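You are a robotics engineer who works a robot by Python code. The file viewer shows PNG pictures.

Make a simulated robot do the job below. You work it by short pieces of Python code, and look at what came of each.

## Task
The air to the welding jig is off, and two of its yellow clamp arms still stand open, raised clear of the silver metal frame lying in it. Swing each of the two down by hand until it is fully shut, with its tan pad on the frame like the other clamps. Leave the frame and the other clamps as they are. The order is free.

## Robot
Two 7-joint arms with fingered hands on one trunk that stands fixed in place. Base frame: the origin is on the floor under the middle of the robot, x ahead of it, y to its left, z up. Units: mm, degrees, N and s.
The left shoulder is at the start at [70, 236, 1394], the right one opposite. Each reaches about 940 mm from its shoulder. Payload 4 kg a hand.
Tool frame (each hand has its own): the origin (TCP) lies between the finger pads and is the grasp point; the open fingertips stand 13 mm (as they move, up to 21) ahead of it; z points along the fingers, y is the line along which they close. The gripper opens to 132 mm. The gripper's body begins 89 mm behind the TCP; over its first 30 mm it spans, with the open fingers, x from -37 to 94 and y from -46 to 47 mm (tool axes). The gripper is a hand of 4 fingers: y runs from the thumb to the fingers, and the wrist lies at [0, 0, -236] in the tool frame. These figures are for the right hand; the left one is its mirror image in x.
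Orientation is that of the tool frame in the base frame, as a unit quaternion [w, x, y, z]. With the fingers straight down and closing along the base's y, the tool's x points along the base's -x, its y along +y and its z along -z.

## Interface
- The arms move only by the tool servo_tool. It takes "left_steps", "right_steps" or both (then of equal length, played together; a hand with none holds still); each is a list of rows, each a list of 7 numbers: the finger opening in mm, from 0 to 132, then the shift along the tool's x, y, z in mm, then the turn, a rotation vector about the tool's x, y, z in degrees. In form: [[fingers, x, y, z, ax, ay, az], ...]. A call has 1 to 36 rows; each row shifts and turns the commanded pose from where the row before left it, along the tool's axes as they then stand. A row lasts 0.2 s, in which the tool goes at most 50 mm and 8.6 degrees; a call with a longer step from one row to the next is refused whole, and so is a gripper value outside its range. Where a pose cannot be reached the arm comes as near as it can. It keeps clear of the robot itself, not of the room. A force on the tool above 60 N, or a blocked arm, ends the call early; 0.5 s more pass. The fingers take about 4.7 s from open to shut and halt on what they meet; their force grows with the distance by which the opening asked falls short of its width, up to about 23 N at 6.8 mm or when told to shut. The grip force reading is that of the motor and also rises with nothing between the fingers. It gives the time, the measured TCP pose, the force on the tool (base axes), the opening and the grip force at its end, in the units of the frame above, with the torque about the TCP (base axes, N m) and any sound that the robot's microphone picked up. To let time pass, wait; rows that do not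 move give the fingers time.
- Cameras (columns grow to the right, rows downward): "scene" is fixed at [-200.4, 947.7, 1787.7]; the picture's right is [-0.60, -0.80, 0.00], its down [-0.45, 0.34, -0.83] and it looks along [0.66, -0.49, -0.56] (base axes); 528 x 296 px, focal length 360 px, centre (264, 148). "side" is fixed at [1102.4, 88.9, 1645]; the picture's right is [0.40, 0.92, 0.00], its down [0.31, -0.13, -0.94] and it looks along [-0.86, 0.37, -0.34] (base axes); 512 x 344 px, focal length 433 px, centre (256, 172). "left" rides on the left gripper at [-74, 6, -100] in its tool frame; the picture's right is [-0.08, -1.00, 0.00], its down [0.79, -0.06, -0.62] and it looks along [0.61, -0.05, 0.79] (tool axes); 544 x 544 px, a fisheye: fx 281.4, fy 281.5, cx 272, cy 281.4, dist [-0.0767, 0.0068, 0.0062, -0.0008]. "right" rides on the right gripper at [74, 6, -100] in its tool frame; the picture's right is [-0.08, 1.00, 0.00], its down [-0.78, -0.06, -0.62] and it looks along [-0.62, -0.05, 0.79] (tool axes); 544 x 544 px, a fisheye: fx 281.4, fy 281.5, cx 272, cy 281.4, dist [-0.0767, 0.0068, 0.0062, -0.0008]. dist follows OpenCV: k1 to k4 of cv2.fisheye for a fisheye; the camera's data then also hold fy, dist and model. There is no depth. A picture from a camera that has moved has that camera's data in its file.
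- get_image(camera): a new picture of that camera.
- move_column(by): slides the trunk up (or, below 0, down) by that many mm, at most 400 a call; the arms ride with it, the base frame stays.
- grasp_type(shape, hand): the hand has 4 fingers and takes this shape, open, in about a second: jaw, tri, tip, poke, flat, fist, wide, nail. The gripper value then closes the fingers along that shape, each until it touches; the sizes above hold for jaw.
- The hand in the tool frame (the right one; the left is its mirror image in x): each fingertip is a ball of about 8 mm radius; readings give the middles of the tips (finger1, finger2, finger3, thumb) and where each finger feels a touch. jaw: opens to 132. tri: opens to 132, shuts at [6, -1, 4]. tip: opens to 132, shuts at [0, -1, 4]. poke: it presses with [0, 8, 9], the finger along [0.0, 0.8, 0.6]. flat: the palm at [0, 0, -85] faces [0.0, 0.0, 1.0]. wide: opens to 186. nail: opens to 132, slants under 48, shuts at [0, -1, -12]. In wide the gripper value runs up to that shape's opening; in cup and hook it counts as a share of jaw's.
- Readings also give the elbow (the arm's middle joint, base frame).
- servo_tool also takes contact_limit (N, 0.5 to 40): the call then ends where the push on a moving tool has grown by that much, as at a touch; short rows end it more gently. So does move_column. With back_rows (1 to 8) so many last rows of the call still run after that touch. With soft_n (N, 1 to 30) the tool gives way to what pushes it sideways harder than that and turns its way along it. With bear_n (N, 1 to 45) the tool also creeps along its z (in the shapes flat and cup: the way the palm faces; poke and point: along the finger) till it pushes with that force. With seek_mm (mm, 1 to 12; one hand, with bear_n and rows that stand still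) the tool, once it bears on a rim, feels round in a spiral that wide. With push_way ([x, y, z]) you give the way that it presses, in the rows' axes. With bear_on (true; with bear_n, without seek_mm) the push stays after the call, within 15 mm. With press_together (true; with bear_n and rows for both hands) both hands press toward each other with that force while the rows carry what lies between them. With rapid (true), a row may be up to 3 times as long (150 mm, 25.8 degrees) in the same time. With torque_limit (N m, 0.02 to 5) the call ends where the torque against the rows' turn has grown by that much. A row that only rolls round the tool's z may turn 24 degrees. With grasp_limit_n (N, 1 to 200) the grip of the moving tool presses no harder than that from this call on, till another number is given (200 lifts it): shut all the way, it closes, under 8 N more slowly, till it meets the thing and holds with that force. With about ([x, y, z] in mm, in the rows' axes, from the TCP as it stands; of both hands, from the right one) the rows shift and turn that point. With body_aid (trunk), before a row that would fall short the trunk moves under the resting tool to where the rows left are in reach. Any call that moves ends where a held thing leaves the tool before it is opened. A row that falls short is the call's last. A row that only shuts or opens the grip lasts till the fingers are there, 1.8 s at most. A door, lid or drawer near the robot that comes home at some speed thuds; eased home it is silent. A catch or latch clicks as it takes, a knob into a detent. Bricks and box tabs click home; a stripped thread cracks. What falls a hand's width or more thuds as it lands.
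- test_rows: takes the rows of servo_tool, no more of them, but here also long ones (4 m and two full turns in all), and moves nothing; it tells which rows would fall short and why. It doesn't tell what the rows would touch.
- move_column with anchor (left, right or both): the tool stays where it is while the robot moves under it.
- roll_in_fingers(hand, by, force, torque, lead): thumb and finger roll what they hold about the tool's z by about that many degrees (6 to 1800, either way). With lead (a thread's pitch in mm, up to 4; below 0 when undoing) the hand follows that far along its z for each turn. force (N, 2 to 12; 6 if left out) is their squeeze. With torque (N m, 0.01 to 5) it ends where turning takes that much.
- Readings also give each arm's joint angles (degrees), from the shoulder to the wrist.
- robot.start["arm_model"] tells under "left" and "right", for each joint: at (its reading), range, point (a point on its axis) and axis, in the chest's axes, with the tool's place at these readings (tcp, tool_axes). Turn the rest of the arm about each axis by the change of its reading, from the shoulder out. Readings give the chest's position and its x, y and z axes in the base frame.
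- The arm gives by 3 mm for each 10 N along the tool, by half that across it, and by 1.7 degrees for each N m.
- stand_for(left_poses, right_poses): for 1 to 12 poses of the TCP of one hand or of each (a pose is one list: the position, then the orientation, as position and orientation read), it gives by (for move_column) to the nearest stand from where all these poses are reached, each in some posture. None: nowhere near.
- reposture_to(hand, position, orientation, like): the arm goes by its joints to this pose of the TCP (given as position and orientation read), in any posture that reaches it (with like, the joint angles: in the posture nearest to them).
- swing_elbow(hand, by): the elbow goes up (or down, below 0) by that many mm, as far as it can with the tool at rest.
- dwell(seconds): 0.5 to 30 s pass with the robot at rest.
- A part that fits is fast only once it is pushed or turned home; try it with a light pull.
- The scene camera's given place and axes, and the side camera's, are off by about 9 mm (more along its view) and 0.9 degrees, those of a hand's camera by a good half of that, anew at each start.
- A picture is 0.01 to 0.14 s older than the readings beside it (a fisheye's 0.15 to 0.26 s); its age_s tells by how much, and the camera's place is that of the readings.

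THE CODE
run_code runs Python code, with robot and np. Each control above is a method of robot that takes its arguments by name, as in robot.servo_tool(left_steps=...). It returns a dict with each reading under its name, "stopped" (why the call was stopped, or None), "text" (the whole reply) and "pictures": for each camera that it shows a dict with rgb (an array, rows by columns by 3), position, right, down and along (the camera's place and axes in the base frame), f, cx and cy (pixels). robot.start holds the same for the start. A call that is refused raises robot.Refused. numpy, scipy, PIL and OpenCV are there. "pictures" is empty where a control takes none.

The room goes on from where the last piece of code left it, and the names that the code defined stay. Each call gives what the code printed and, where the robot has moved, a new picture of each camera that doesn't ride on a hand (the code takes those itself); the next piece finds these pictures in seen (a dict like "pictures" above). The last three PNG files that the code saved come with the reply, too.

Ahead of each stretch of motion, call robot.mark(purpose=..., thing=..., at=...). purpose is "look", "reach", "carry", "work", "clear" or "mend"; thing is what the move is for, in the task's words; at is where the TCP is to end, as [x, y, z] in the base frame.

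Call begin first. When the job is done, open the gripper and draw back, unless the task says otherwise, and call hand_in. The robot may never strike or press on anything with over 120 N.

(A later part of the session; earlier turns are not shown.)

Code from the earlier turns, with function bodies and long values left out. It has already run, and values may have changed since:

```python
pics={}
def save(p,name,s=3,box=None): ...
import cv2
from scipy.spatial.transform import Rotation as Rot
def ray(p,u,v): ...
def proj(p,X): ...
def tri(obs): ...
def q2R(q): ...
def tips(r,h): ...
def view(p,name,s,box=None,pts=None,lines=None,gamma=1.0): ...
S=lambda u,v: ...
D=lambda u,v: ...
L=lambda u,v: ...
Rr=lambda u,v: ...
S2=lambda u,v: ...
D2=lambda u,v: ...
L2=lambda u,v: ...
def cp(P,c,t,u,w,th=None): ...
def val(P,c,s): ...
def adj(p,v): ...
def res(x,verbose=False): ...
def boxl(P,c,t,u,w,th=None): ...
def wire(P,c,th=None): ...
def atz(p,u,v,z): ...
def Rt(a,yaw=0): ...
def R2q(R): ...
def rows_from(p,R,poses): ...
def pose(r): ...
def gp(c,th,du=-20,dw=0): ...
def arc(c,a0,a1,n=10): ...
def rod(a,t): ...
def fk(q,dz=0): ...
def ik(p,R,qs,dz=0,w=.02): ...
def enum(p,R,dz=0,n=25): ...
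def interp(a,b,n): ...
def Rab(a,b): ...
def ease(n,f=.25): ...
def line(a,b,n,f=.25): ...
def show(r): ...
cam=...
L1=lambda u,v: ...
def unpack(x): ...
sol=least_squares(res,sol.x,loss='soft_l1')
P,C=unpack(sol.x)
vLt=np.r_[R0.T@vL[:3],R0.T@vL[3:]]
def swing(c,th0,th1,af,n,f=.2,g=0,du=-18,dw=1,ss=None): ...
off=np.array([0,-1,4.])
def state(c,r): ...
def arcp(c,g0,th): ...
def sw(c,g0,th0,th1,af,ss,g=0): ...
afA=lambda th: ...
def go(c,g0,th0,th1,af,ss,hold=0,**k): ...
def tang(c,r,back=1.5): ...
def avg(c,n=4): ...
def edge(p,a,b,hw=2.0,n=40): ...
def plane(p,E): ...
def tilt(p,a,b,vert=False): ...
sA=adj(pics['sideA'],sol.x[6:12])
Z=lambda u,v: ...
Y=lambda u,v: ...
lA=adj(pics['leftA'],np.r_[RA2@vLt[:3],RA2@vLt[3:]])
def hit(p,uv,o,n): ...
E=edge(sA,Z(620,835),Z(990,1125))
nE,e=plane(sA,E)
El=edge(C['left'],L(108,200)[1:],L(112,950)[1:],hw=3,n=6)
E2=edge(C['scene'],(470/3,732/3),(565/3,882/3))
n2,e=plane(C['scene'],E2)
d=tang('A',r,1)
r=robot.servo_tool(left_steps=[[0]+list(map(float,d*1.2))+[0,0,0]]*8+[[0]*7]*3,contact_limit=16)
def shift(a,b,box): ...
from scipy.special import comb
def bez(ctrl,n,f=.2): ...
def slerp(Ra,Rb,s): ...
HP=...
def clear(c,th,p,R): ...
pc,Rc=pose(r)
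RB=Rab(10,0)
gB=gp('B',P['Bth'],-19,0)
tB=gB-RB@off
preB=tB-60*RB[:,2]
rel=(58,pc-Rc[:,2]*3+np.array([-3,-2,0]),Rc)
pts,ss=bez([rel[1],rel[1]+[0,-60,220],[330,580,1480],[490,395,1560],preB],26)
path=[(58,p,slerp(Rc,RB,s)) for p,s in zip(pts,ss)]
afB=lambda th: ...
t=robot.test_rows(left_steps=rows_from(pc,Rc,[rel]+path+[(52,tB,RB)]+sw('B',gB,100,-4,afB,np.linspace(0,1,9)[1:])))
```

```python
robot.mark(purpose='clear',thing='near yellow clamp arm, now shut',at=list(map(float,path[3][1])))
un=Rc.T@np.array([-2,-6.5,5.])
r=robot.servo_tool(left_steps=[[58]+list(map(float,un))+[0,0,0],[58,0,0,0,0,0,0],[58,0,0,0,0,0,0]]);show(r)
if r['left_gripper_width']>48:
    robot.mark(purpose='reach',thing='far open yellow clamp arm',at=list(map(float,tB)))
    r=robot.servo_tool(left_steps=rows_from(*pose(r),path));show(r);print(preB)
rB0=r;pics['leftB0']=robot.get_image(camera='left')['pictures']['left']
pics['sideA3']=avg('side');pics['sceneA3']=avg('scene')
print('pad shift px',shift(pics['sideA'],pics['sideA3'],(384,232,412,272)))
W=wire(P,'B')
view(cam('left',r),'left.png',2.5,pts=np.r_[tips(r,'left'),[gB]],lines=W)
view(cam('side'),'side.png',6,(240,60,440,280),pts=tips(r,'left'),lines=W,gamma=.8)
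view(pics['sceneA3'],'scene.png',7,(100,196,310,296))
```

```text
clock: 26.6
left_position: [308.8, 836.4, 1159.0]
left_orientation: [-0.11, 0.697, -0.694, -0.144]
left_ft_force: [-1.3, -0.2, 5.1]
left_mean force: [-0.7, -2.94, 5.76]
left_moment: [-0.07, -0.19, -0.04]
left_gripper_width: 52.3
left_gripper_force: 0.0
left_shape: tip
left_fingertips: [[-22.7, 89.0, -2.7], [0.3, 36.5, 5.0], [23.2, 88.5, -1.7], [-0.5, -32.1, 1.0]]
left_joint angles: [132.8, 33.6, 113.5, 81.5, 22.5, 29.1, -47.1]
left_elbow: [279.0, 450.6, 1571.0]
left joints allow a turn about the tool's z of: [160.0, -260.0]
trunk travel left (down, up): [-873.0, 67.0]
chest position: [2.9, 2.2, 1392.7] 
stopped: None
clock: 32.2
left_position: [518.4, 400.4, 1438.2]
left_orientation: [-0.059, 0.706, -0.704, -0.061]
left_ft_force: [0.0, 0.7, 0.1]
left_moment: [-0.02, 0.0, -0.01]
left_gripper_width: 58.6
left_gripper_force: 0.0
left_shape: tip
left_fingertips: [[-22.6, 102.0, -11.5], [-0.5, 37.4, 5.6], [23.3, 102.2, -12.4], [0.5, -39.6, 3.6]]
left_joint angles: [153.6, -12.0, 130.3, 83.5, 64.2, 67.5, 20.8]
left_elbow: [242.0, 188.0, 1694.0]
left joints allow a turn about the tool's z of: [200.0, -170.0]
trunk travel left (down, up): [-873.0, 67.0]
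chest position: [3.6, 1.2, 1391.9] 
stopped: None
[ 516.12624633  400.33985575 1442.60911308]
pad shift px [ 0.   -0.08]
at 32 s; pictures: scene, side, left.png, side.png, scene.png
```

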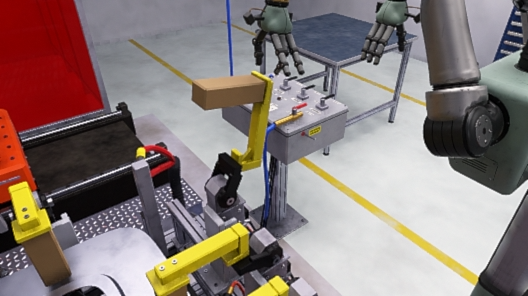

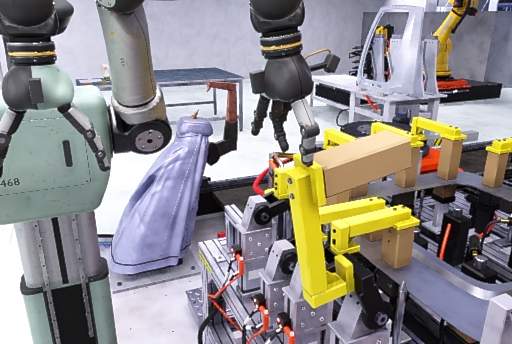

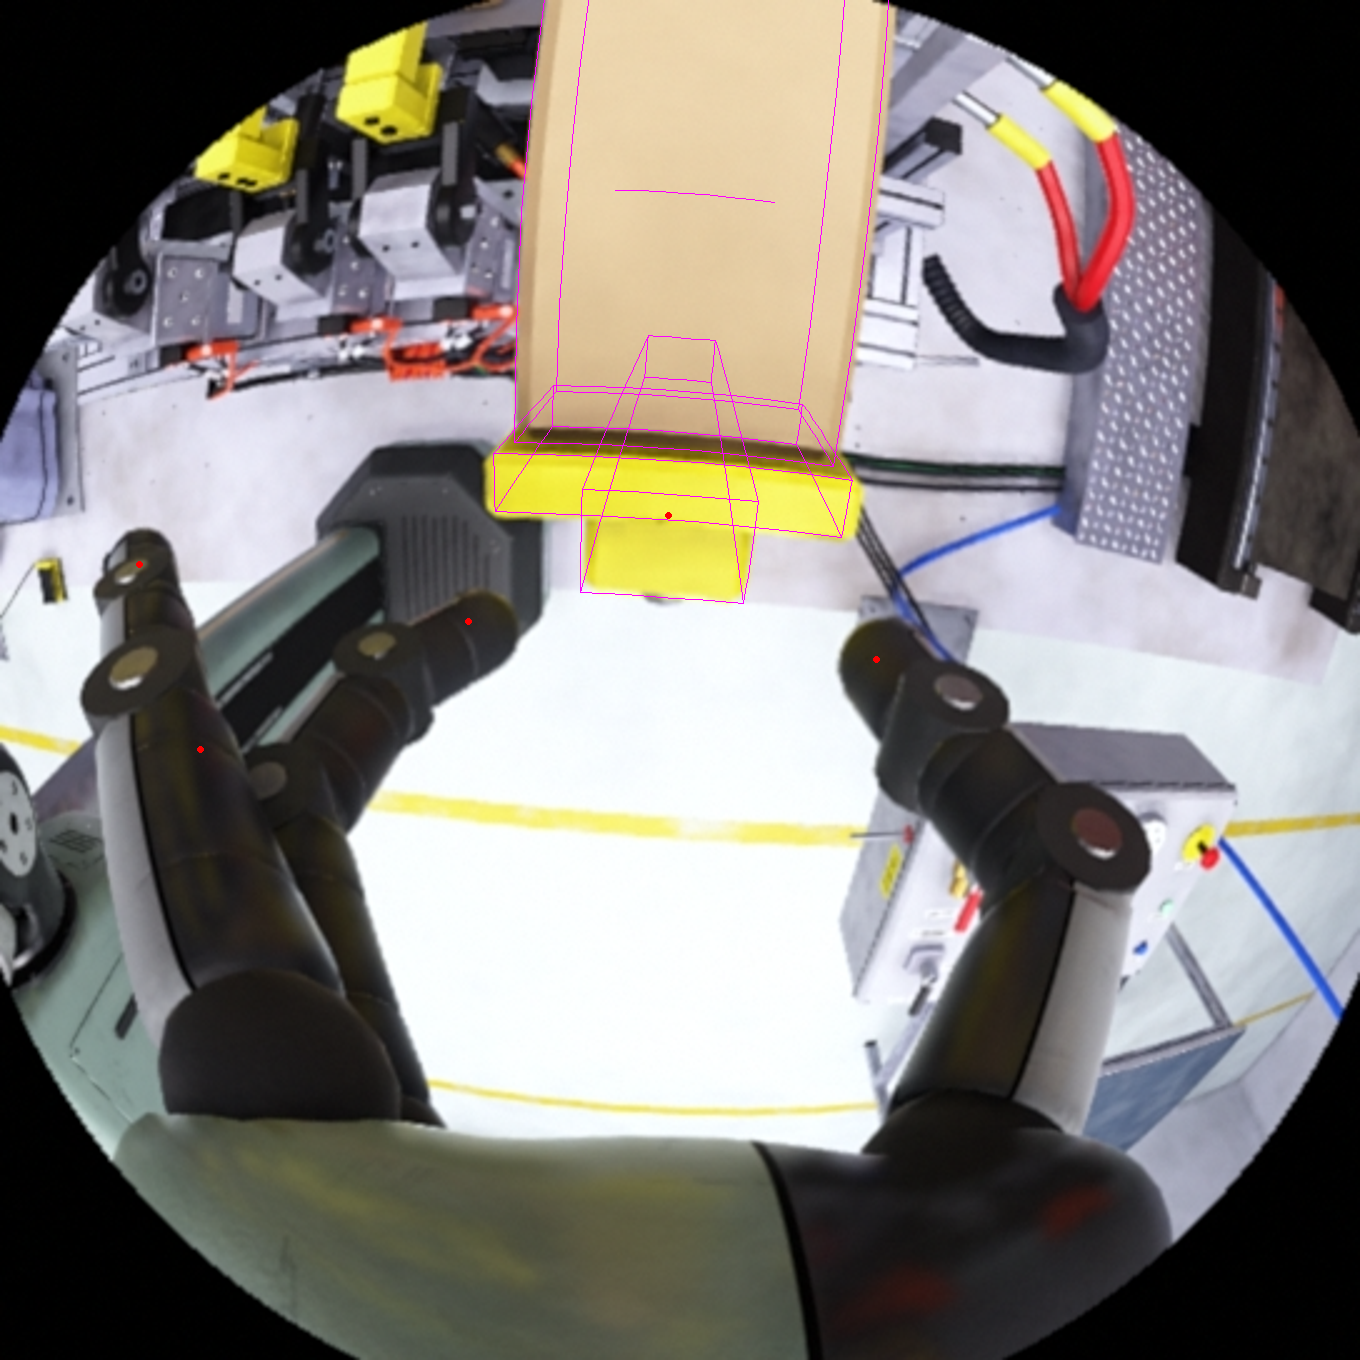

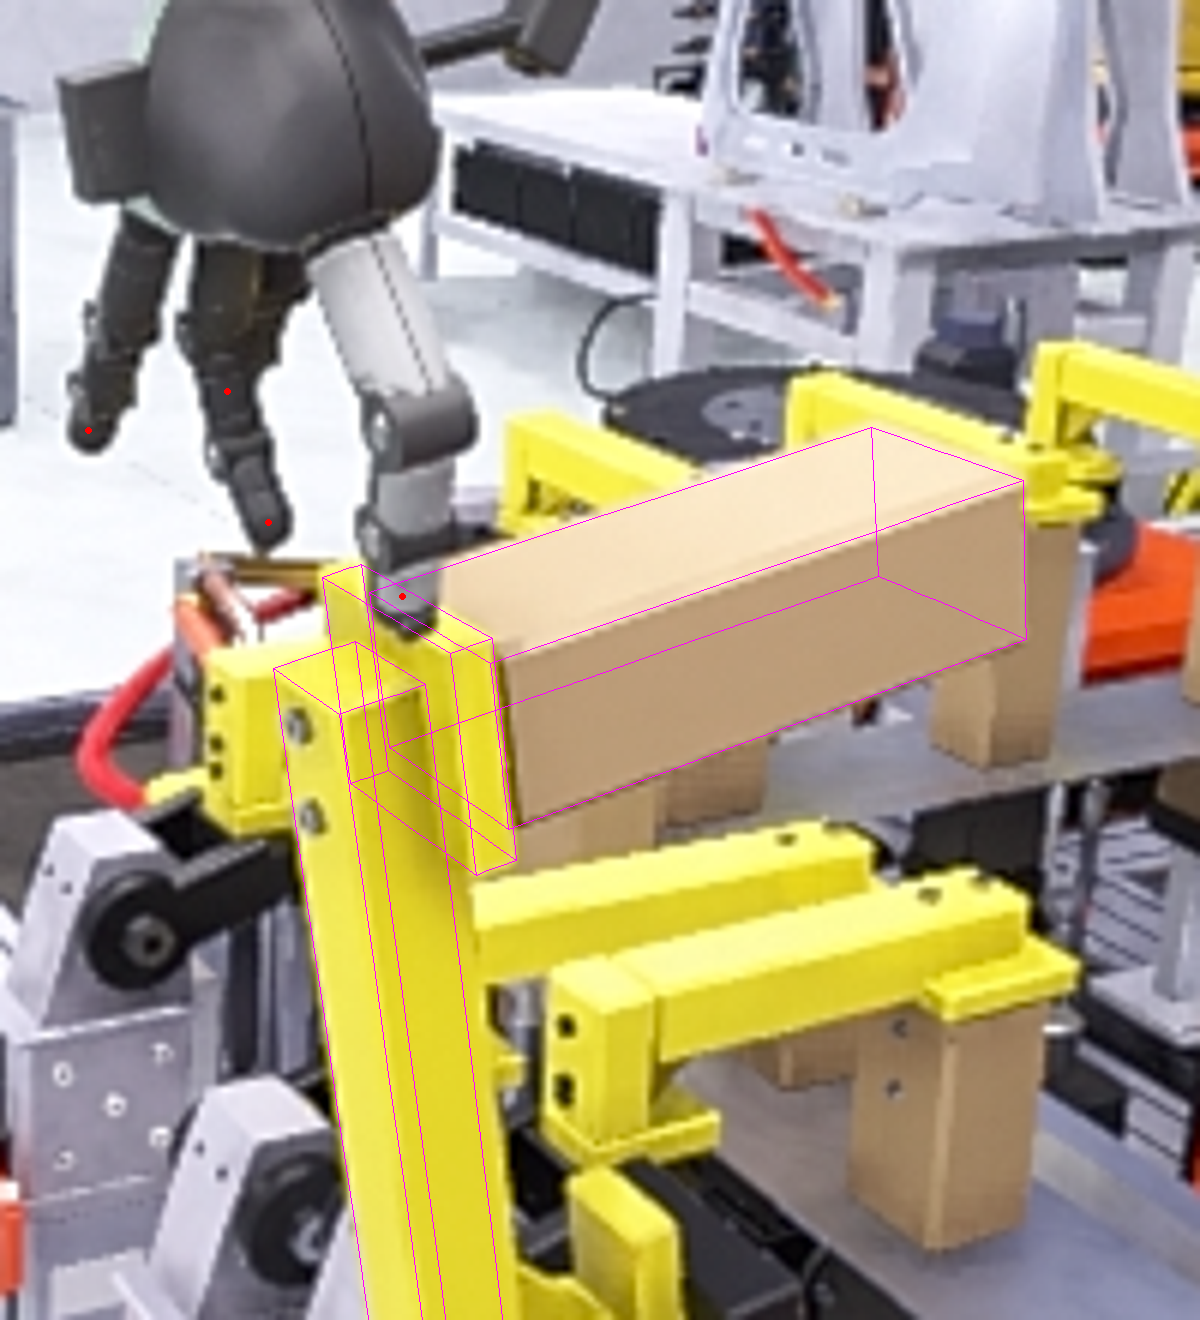

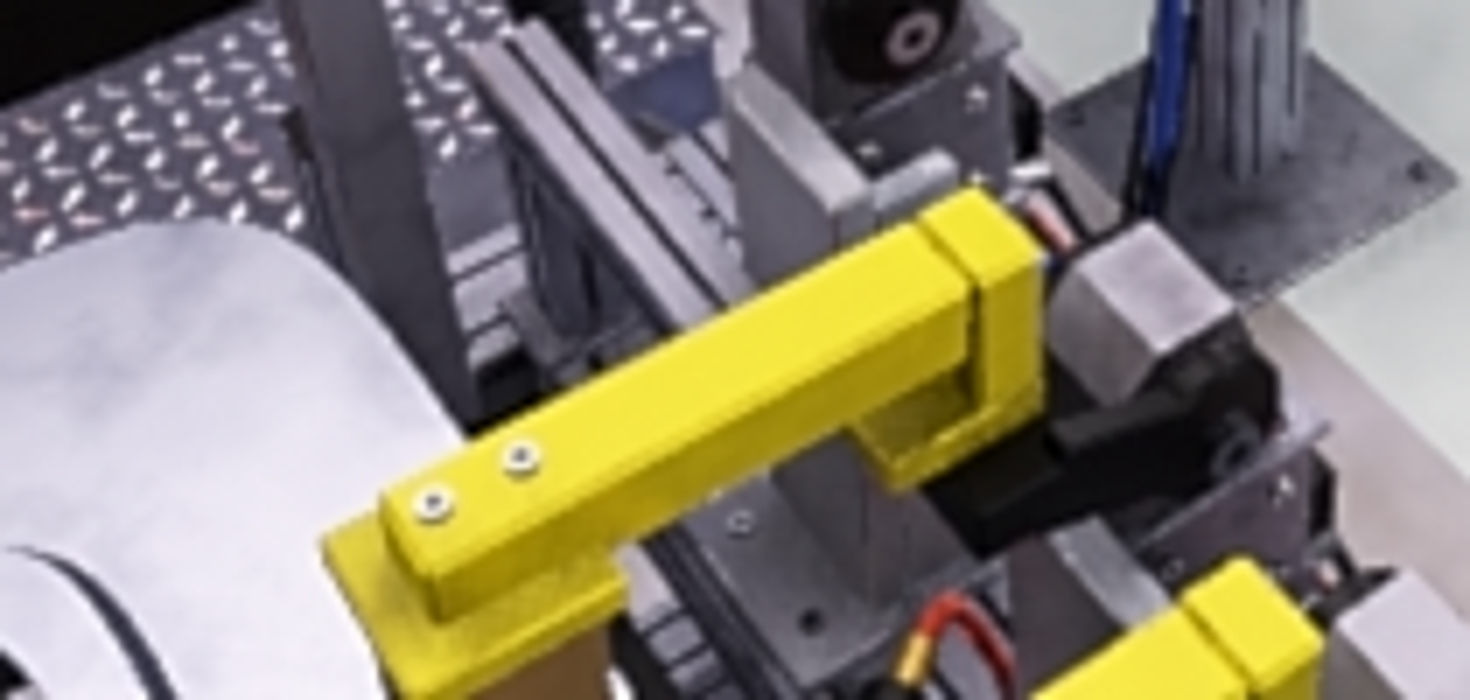

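```python
p1,R1=pose(r)
r=robot.servo_tool(left_steps=rows_from(p1,R1,line((58,p1,R1),(52,tB,RB),7)),contact_limit=10);show(r);print(tB)
if r['stopped'] is None and np.linalg.norm(pose(r)[0]-tB)<4:
    r=robot.servo_tool(left_steps=[[0,0,0,0,0,0,0]]);show(r);print(state('B',r))
    if 30<r['left_gripper_width']<39 and np.linalg.norm(r['left_ft_force'])<8:
        g0B=pose(r)[0]+RB@off
        robot.mark(purpose='work',thing='far open yellow clamp arm',at=list(map(float,arcp('B',g0B,0)-afB(0)@off)))
        r=go('B',g0B,100,5,afB,ease(36,.18));show(r);print(state('B',r),arcp('B',g0B,5))
W=wire(P,'B',6.5)
view(cam('left',r),'left.png',2,lines=W)
view(cam('side'),'side.png',6,(312,160,512,344),pts=tips(r,'left'),lines=W,gamma=.8)
view(cam('scene'),'scene.png',6,(30,130,260,296),pts=tips(r,'left'),lines=W)
```

```text
clock: 34.9
left_position: [517.1, 409.5, 1386.6]
left_orientation: [0.063, -0.703, 0.706, 0.062]
left_ft_force: [-0.8, 0.4, -0.2]
left_moment: [-0.03, -0.01, 0.0]
left_gripper_width: 52.2
left_gripper_force: 0.0
left_shape: tip
left_fingertips: [[-23.4, 99.0, -9.5], [-0.3, 34.1, 4.8], [22.4, 99.3, -8.2], [0.7, -35.6, 2.7]]
left_joint angles: [147.9, -16.8, 124.2, 91.3, 61.8, 57.2, 13.0]
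left_elbow: [264.7, 159.3, 1671.9]
left joints allow a turn about the tool's z of: [0.0, -180.0]
trunk travel left (down, up): [-873.0, 67.0]
chest position: [3.6, 1.0, 1391.9] 
stopped: None
[ 516.12624633  410.75874641 1383.52064789]
clock: 36.8
left_position: [517.3, 411.5, 1385.0]
left_orientation: [0.062, -0.703, 0.706, 0.062]
left_ft_force: [0.0, -0.1, 0.6]
left_mean force: [-0.33, -0.12, 0.0]
left_moment: [0.0, 0.03, 0.02]
left_gripper_width: 34.0
left_gripper_force: 23.3
left_shape: tip
left_fingertips: [[-22.7, 89.3, -2.1], [0.3, 24.8, 4.9], [22.8, 90.4, -2.0], [0.3, -24.4, 2.9]]
left_touch: [-, [0.0, 20.0, 6.0], -, [-0.1, -17.8, 2.6]]
left_joint angles: [147.8, -16.9, 124.1, 91.4, 61.8, 57.1, 12.9]
left_elbow: [264.7, 159.3, 1671.9]
left joints allow a turn about the tool's z of: [0.0, -180.0]
trunk travel left (down, up): [-873.0, 67.0]
chest position: [3.6, 1.2, 1391.8] 
stopped: None
{'g': array([ 518.3,  412.2, 1381.1]), 'rad': np.float64(329.8), 'ang': np.float64(119.09), 'Fr': np.float64(0.1), 'Ft': np.float64(-0.1), 'Fx': np.float64(-0.33)}
clock: 44.3
left_position: [516.5, 870.2, 1234.5]
left_orientation: [0.244, -0.664, 0.665, 0.241]
left_ft_force: [-0.6, 2.0, 2.7]
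left_moment: [-0.08, -0.11, 0.04]
left_gripper_width: 34.0
left_gripper_force: 22.9
left_shape: tip
left_fingertips: [[-23.1, 81.0, 2.6], [0.3, 24.8, 4.9], [22.7, 81.0, 3.0], [0.3, -24.4, 2.9]]
left_touch: [-, [-0.4, 20.9, 4.9], -, [1.0, -18.6, 4.7]]
left_joint angles: [108.5, 25.2, 105.1, 50.1, 37.1, 29.9, -7.9]
left_elbow: [357.8, 410.6, 1480.3]
left joints allow a turn about the tool's z of: [360.0, -230.0]
trunk travel left (down, up): [-873.0, 67.0]
chest position: [4.4, 3.0, 1393.1] 
stopped: None
{'g': array([ 517.5,  872.8, 1231.4]), 'rad': np.float64(330.7), 'ang': np.float64(24.77), 'Fr': np.float64(2.9), 'Ft': np.float64(-1.6), 'Fx': np.float64(-0.6)} [ 518.3         873.59785393 1227.48855682]
at 44 s; pictures: scene, side, left.png, side.png, scene.png
```

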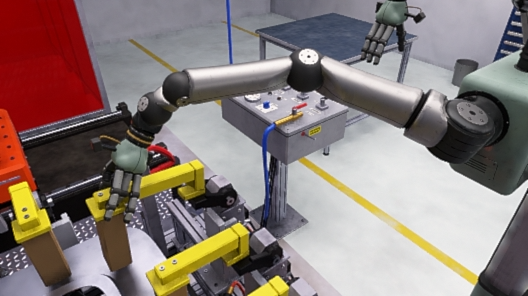

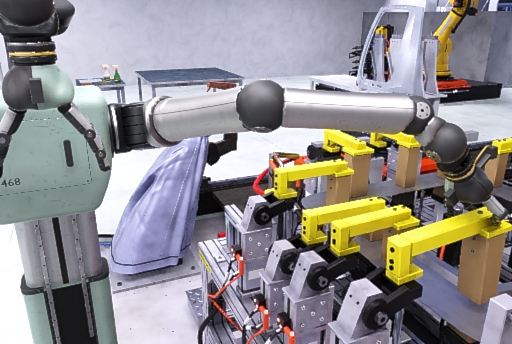

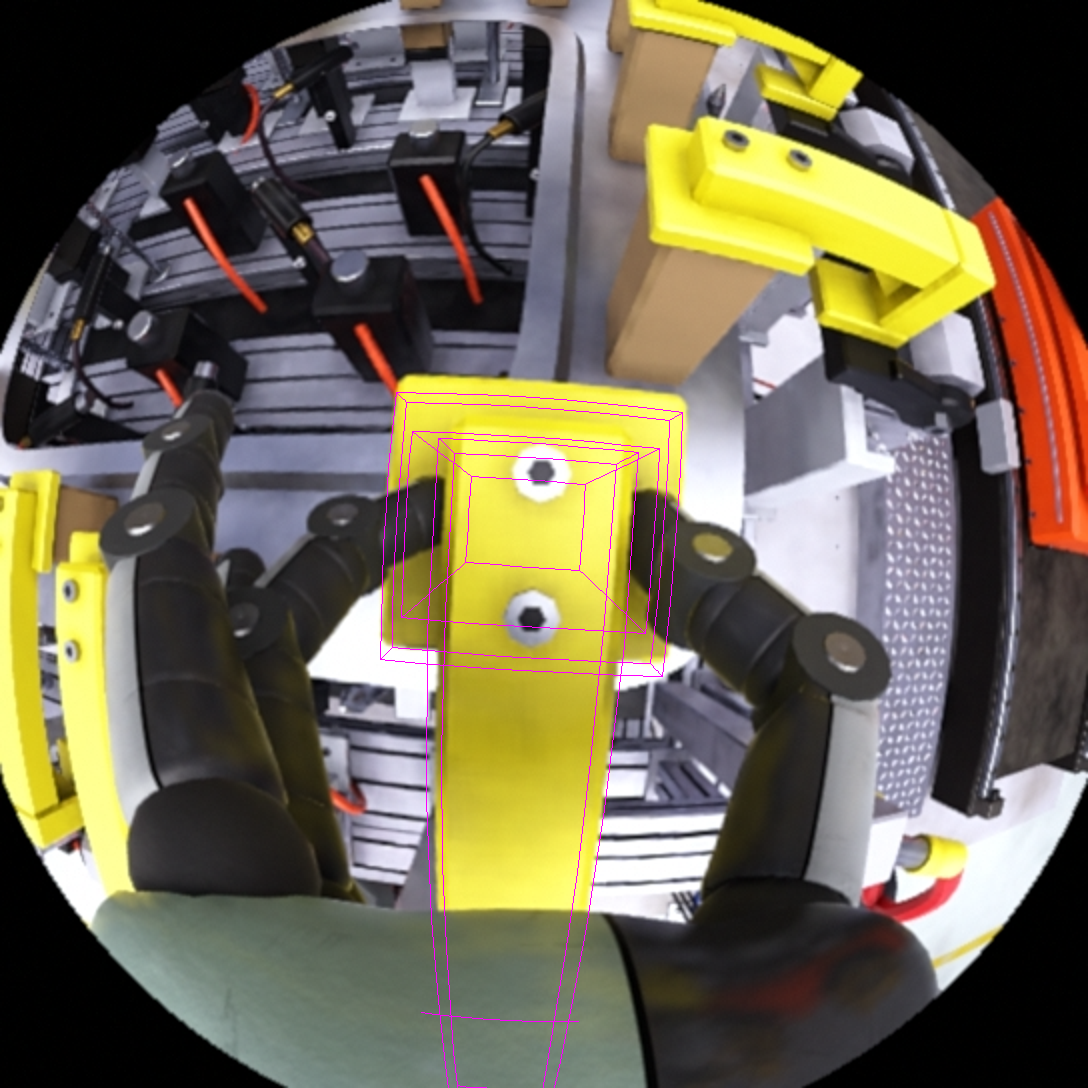

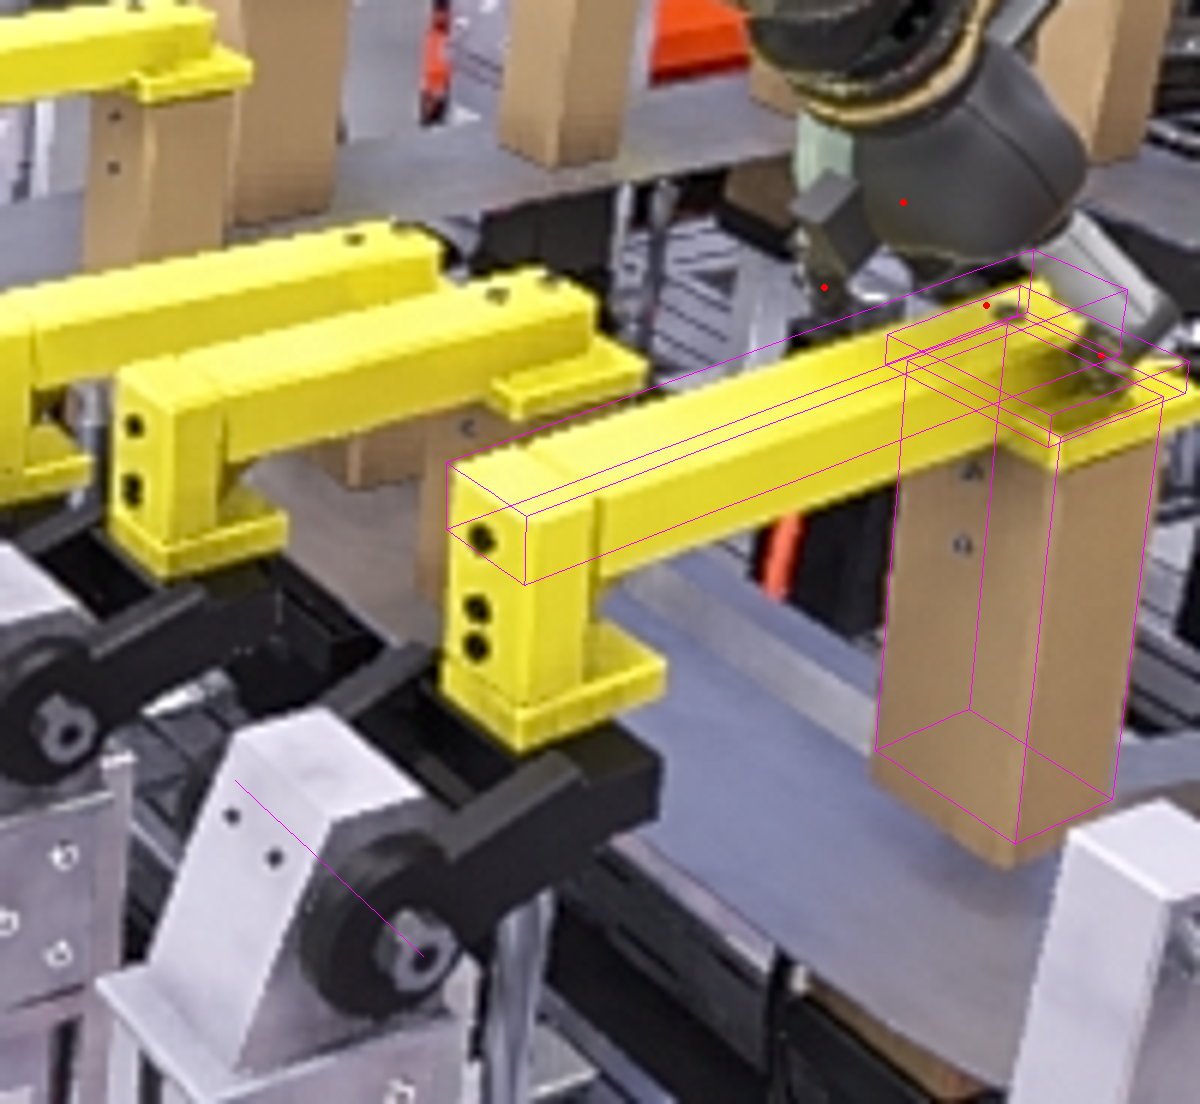

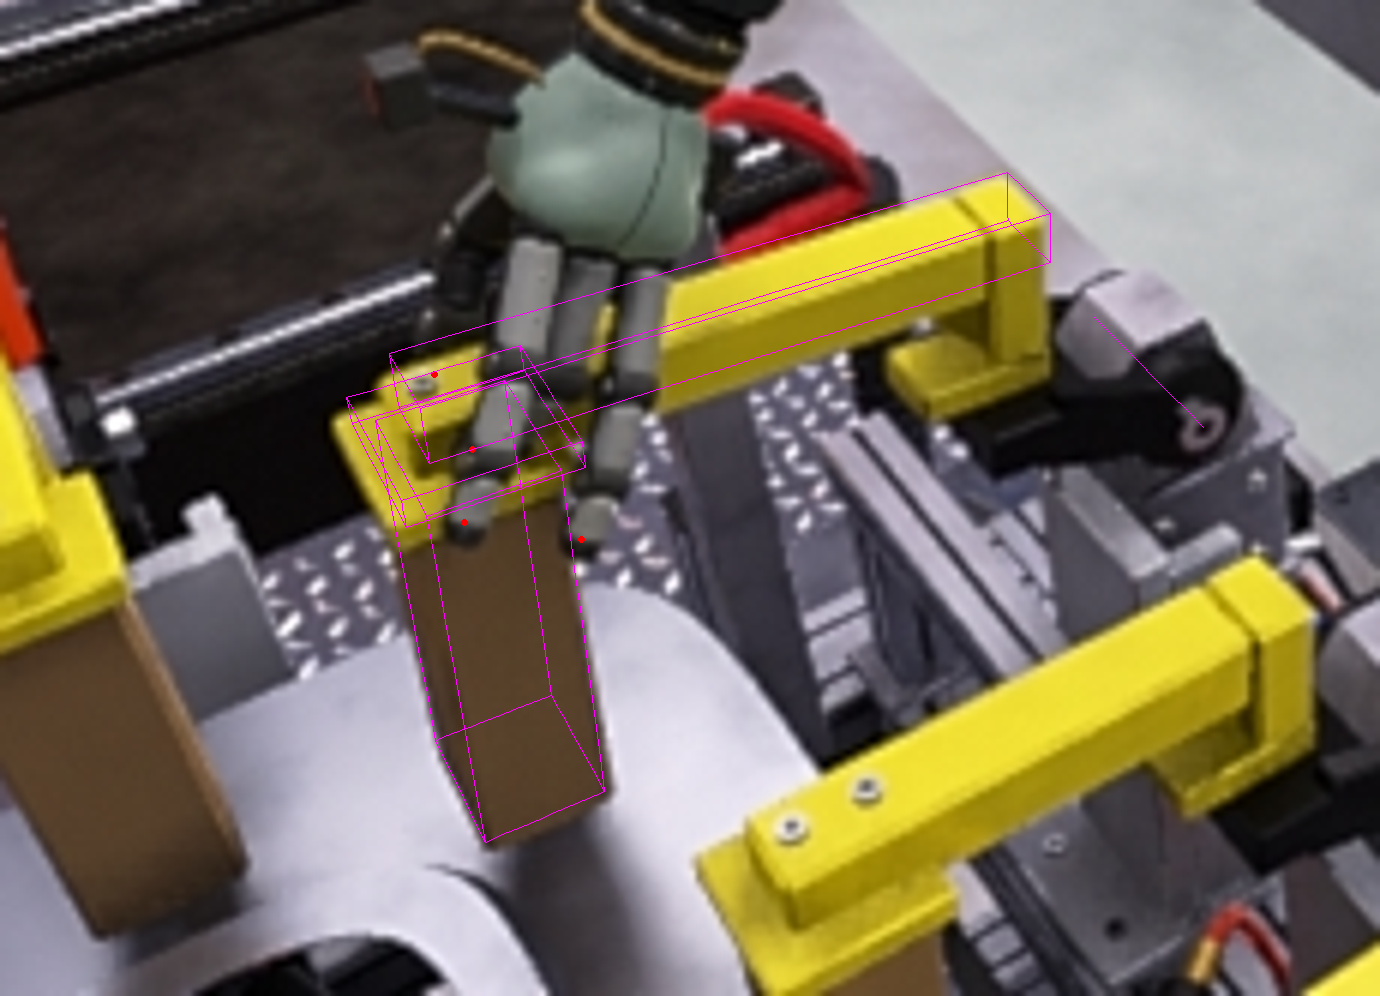

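```python
r=go('B',g0B,5,-6,afB,np.linspace(0,1,18)[1:],contact_limit=35);show(r);print(state('B',r),arcp('B',g0B,0))
rB1=r
pics['sideB']=avg('side');pics['sceneB']=avg('scene');pics['leftB']=avg('left')
sB=adj(pics['sideB'],sol.x[6:12]);cB=adj(pics['sceneB'],sol.x[:6])
W=wire(P,'B',0)
view(cam('left',r),'left.png',2)
view(sB,'side.png',6,(262,144,512,344),gamma=.8)
view(cB,'scene.png',6,(30,130,300,296))
```

```text
clock: 47.3
left_position: [520.8, 879.2, 1216.3]
left_orientation: [-0.262, 0.658, -0.655, -0.263]
left_ft_force: [-5.9, -10.5, 7.0]
left_moment: [-0.07, 0.05, 0.17]
left_gripper_width: 36.6
left_gripper_force: 23.4
left_shape: tip
left_fingertips: [[-23.1, 81.0, 2.6], [0.3, 27.6, 3.9], [22.7, 81.0, 3.0], [0.8, -21.0, 2.2]]
left_touch: [-, [0.6, 24.1, 5.7], -, [1.3, -15.4, 3.5]]
left_joint angles: [105.2, 25.5, 107.4, 49.4, 31.2, 28.7, -8.3]
left_elbow: [364.3, 411.3, 1461.6]
left joints allow a turn about the tool's z of: [360.0, -220.0]
trunk travel left (down, up): [-873.0, 67.0]
chest position: [3.4, -2.3, 1392.4]
stopped in row 13 (left hand): the force on the tool changed by as much as was asked; the commanded pose now lies on the row's line, as far along as the tool got 
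stopped: stopped in row 13 (left hand): the force on the tool changed by as much as was asked; the commanded pose now lies on the row's line, as far along as the tool got
{'g': array([ 521.8,  882. , 1213.4]), 'rad': np.float64(332.1), 'ang': np.float64(21.28), 'Fr': np.float64(-7.2), 'Ft': np.float64(-10.3), 'Fx': np.float64(-5.9)} [ 518.3         884.18451294 1200.73693275]
at 47 s; pictures: scene, side, left.png, side.png, scene.png
```

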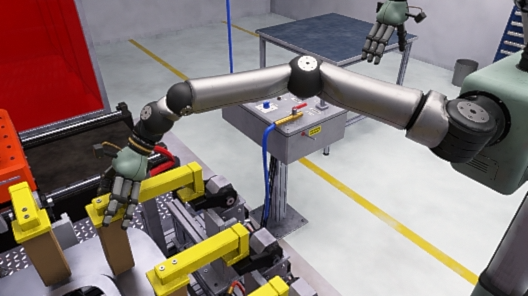

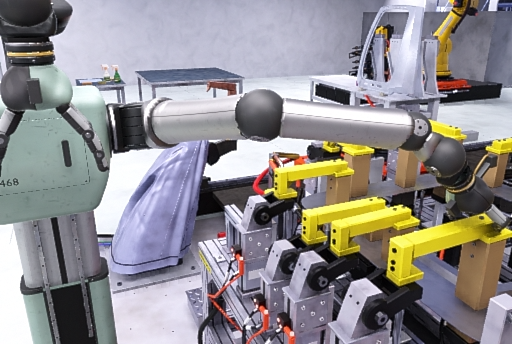

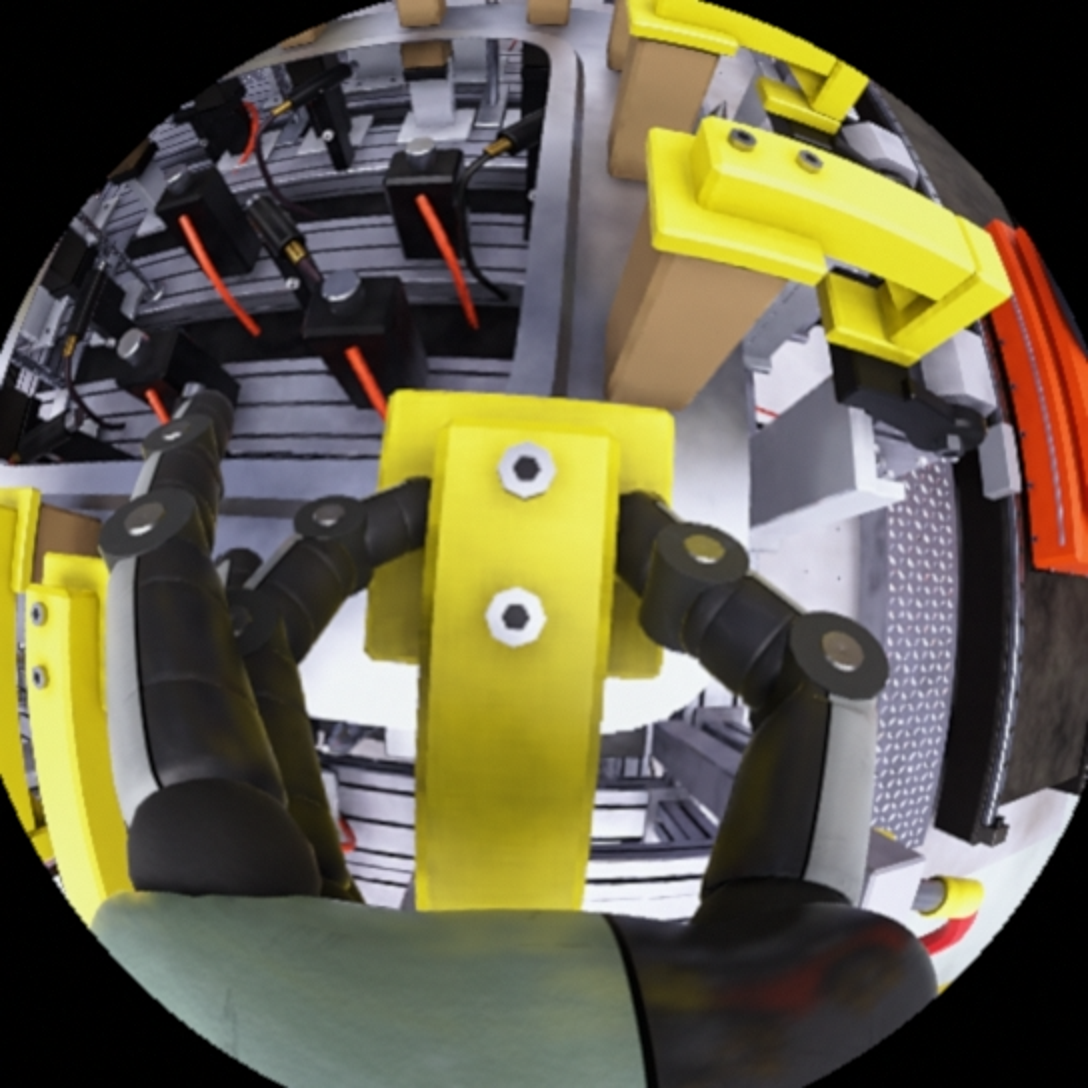

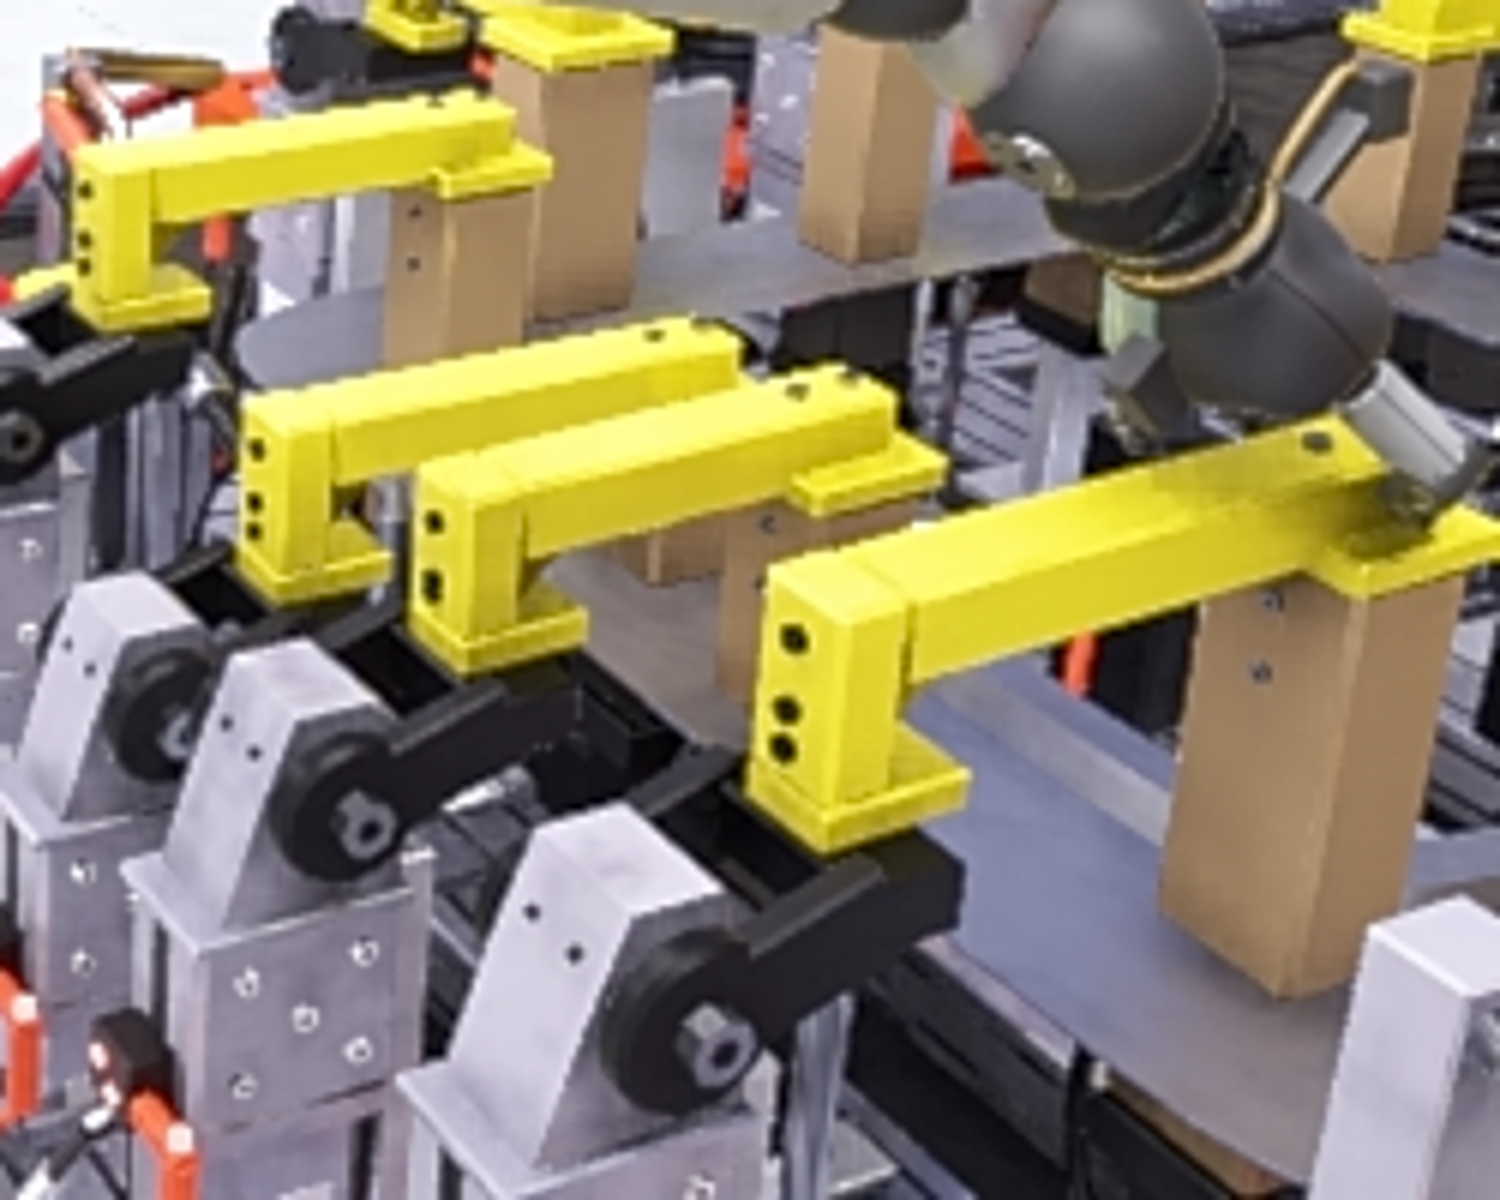

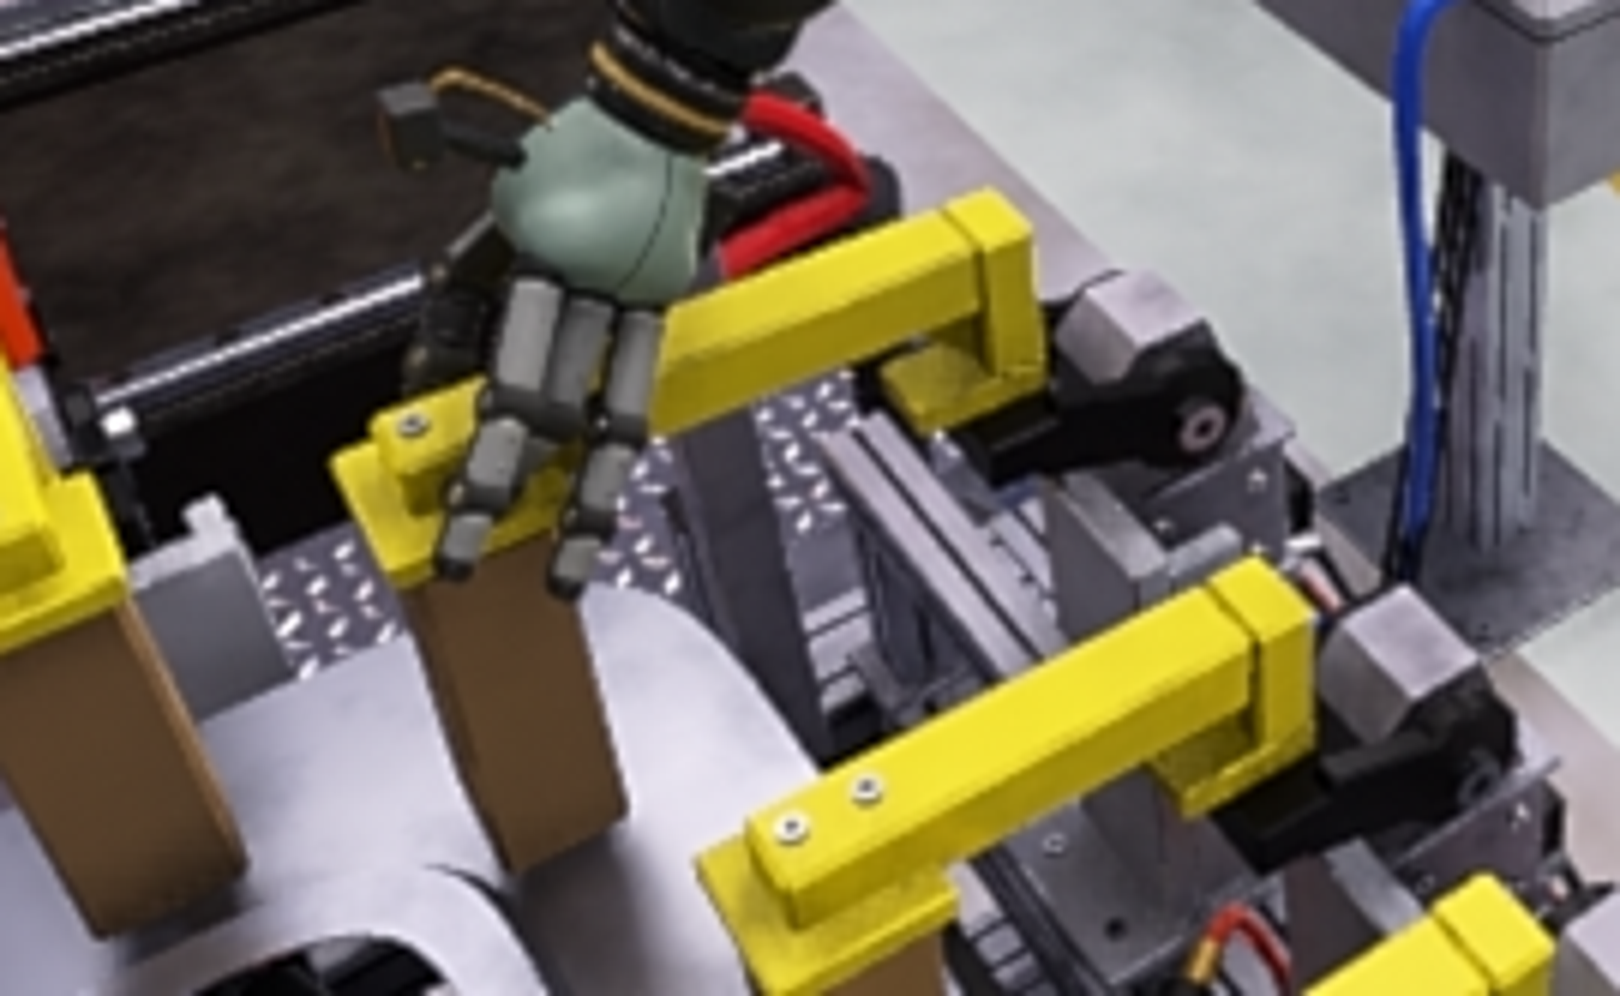

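```python
Z2=lambda u,v:(262+u/6,144+v/6);Y2=lambda u,v:(30+u/6,130+v/6)
def edge2(p,a,b,hw=2.0,n=60):
    a=np.array(a,float);b=np.array(b,float)
    for it in range(3):
        E=edge(p,a,b,hw,n);m=E.mean(0);d=np.linalg.svd(E-m)[2][0];a=m+d*((a-m)@d);b=m+d*((b-m)@d)
    return E
def tilt(p,a,b):
    n,e=plane(p,edge2(p,a,b));return round(float(np.degrees(np.arctan(-n[1]/n[2]))),2),round(float(e),2)
print('B upper',tilt(sB,Z2(930,522),Z2(1290,424)),'mid',tilt(sB,Z2(930,600),Z2(1180,527)),'lower',tilt(sB,Z2(930,680),Z2(1290,573)))
print('A upper',tilt(sB,Z2(500,449),Z2(720,394)),'mid',tilt(sB,Z2(540,487),Z2(870,404)),'lower',tilt(sB,Z2(545,554),Z2(780,496)))
print('N upper',tilt(sB,Z2(320,384),Z2(660,321)),'mid',tilt(sB,Z2(350,418),Z2(720,346)),'lower',tilt(sB,Z2(345,480),Z2(410,467)))
print('N2 upper',tilt(sB,Z2(140,138),Z2(440,95)),'mid',tilt(sB,Z2(170,165),Z2(500,117)),'lower',tilt(sB,Z2(170,221),Z2(420,184)))
print('scene B upper',tilt(cB,Y2(690,298),Y2(930,210)),'mid',tilt(cB,Y2(670,372),Y2(960,262)),'lower',tilt(cB,Y2(670,433),Y2(880,352)))
print('scene A upper',tilt(cB,Y2(780,796),Y2(1190,587)),'mid',tilt(cB,Y2(810,880),Y2(1230,645)),'lower',tilt(cB,Y2(960,852),Y2(1130,765)))
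RB1=pose(rB1)[1];lB=adj(pics['leftB'],np.r_[RB1@vLt[:3],RB1@vLt[3:]])
print('B bolts',tri([(cB,*Y2(412,425)),(lB,527/2,469/2)]),tri([(sB,*Z2(1315,441)),(lB,515/2,617/2)]))
print('B heel',tri([(sB,*Z2(848,622)),(cB,*Y2(992,184))]),tri([(sB,*Z2(770,568)),(cB,*Y2(1032,230))]))
ex=np.array([1.,0,0])
print('B pad bottom side',hit(sB,Z2(1288,1000),ex*(518+32),ex),hit(sB,Z2(1160,910),ex*(518-30),ex),'scene',hit(cB,Y2(513,874),ex*(518-32),ex),hit(cB,Y2(629,818),ex*(518-32),ex))
print('far pad',tri([(cB,*Y2(247,872)),(lB,612/2,398/2)]),tri([(lA,1462/3,400/3),(cB,*Y2(247,872))]))
print('A hub',hit(sB,Z2(370,830),ex*(307+51),ex),hit(cB,Y2(1478,785),ex*(307-51),ex),'B hub',hit(sB,Z2(724,1052),ex*(518+51),ex),hit(cB,Y2(1203,428),ex*(518-51),ex))
print('A foot',hit(sB,Z2(586,618),ex*(307+19),ex),hit(sB,Z2(468,676),ex*(307+19),ex))
```

```text
B upper (1.27, 0.16) mid (1.5, 0.11) lower (1.2, 0.13)
A upper (1.29, 0.15) mid (1.1, 0.15) lower (1.23, 0.17)
N upper (-0.7, 0.24) mid (-0.43, 0.15) lower (0.31, 0.19)
N2 upper (-0.95, 0.33) mid (-0.47, 0.15) lower (0.07, 0.26)
scene B upper (1.46, 0.12) mid (3.13, 0.39) lower (4.35, 0.57)
scene A upper (1.56, 0.22) mid (1.55, 0.11) lower (1.65, 0.21)
B bolts (array([ 516.5,  888.2, 1232.8]), [0.7, 0.7]) (array([ 516.4,  859.7, 1227.9]), [0.0, 0.0])
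B heel (array([ 538.2,  630.8, 1219.1]), [0.1, 0.1]) (array([ 498.5,  632.7, 1218.2]), [0.1, 0.1])
B pad bottom side [ 550.   857.7 1011.3] [ 488.   859.5 1009.7] scene [ 486.   910.3 1013. ] [ 486.   860.6 1010.7]
far pad (array([ 567.3, 1001.7, 1001.8]), [2.1, 2.1]) (array([ 565.2,  999.9, 1005. ]), [1.9, 1.9])
A hub [ 358.   574.1 1044.3] [ 256.   574.  1044.8] B hub [ 569.   571.9 1093.9] [ 467.   572.4 1091.4]
A foot [ 326.   695.3 1094.4] [ 326.   638.4 1080.6]
at 47 s; pictures: none, as the robot has not moved
```

```python
r=robot.servo_tool(left_steps=[[0]*7]*12,bear_n=45,push_way=list(map(float,tang('B',r,7))));show(r);print(state('B',r))
pics['sideB2']=avg('side')
print('pad shift px',shift(pics['sideB'],pics['sideB2'],(440,240,505,315)))
view(pics['sideB2'],'side.png',12,(412,230,512,330));view(cam('left',r),'left.png',2)
```

```text
clock: 49.9
left_position: [520.7, 879.3, 1218.2]
left_orientation: [-0.273, 0.655, -0.651, -0.269]
left_ft_force: [-6.9, -13.8, 41.8]
left_mean force: [-6.1, -12.52, 35.4]
left_moment: [0.02, 0.21, 0.12]
left_gripper_width: 38.0
left_gripper_force: 23.2
left_shape: tip
left_fingertips: [[-23.1, 81.0, 2.6], [-0.4, 29.9, 4.3], [22.7, 81.0, 3.0], [0.3, -21.2, 0.7]]
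left_touch: [-, [2.5, 26.5, 8.3], -, [3.0, -19.1, 7.8]]
left_joint angles: [103.4, 26.6, 108.2, 47.0, 29.9, 28.7, -7.6]
left_elbow: [365.1, 415.2, 1451.7]
left joints allow a turn about the tool's z of: [360.0, -220.0]
trunk travel left (down, up): [-873.0, 67.0]
chest position: [-2.5, -9.5, 1392.9] 
stopped: None
{'g': array([ 521.7,  882.1, 1215.4]), 'rad': np.float64(333.0), 'ang': np.float64(21.59), 'Fr': np.float64(1.4), 'Ft': np.float64(-37.5), 'Fx': np.float64(-6.1)}
pad shift px [0.   0.02]
at 50 s; pictures: scene, side, side.png, left.png
```

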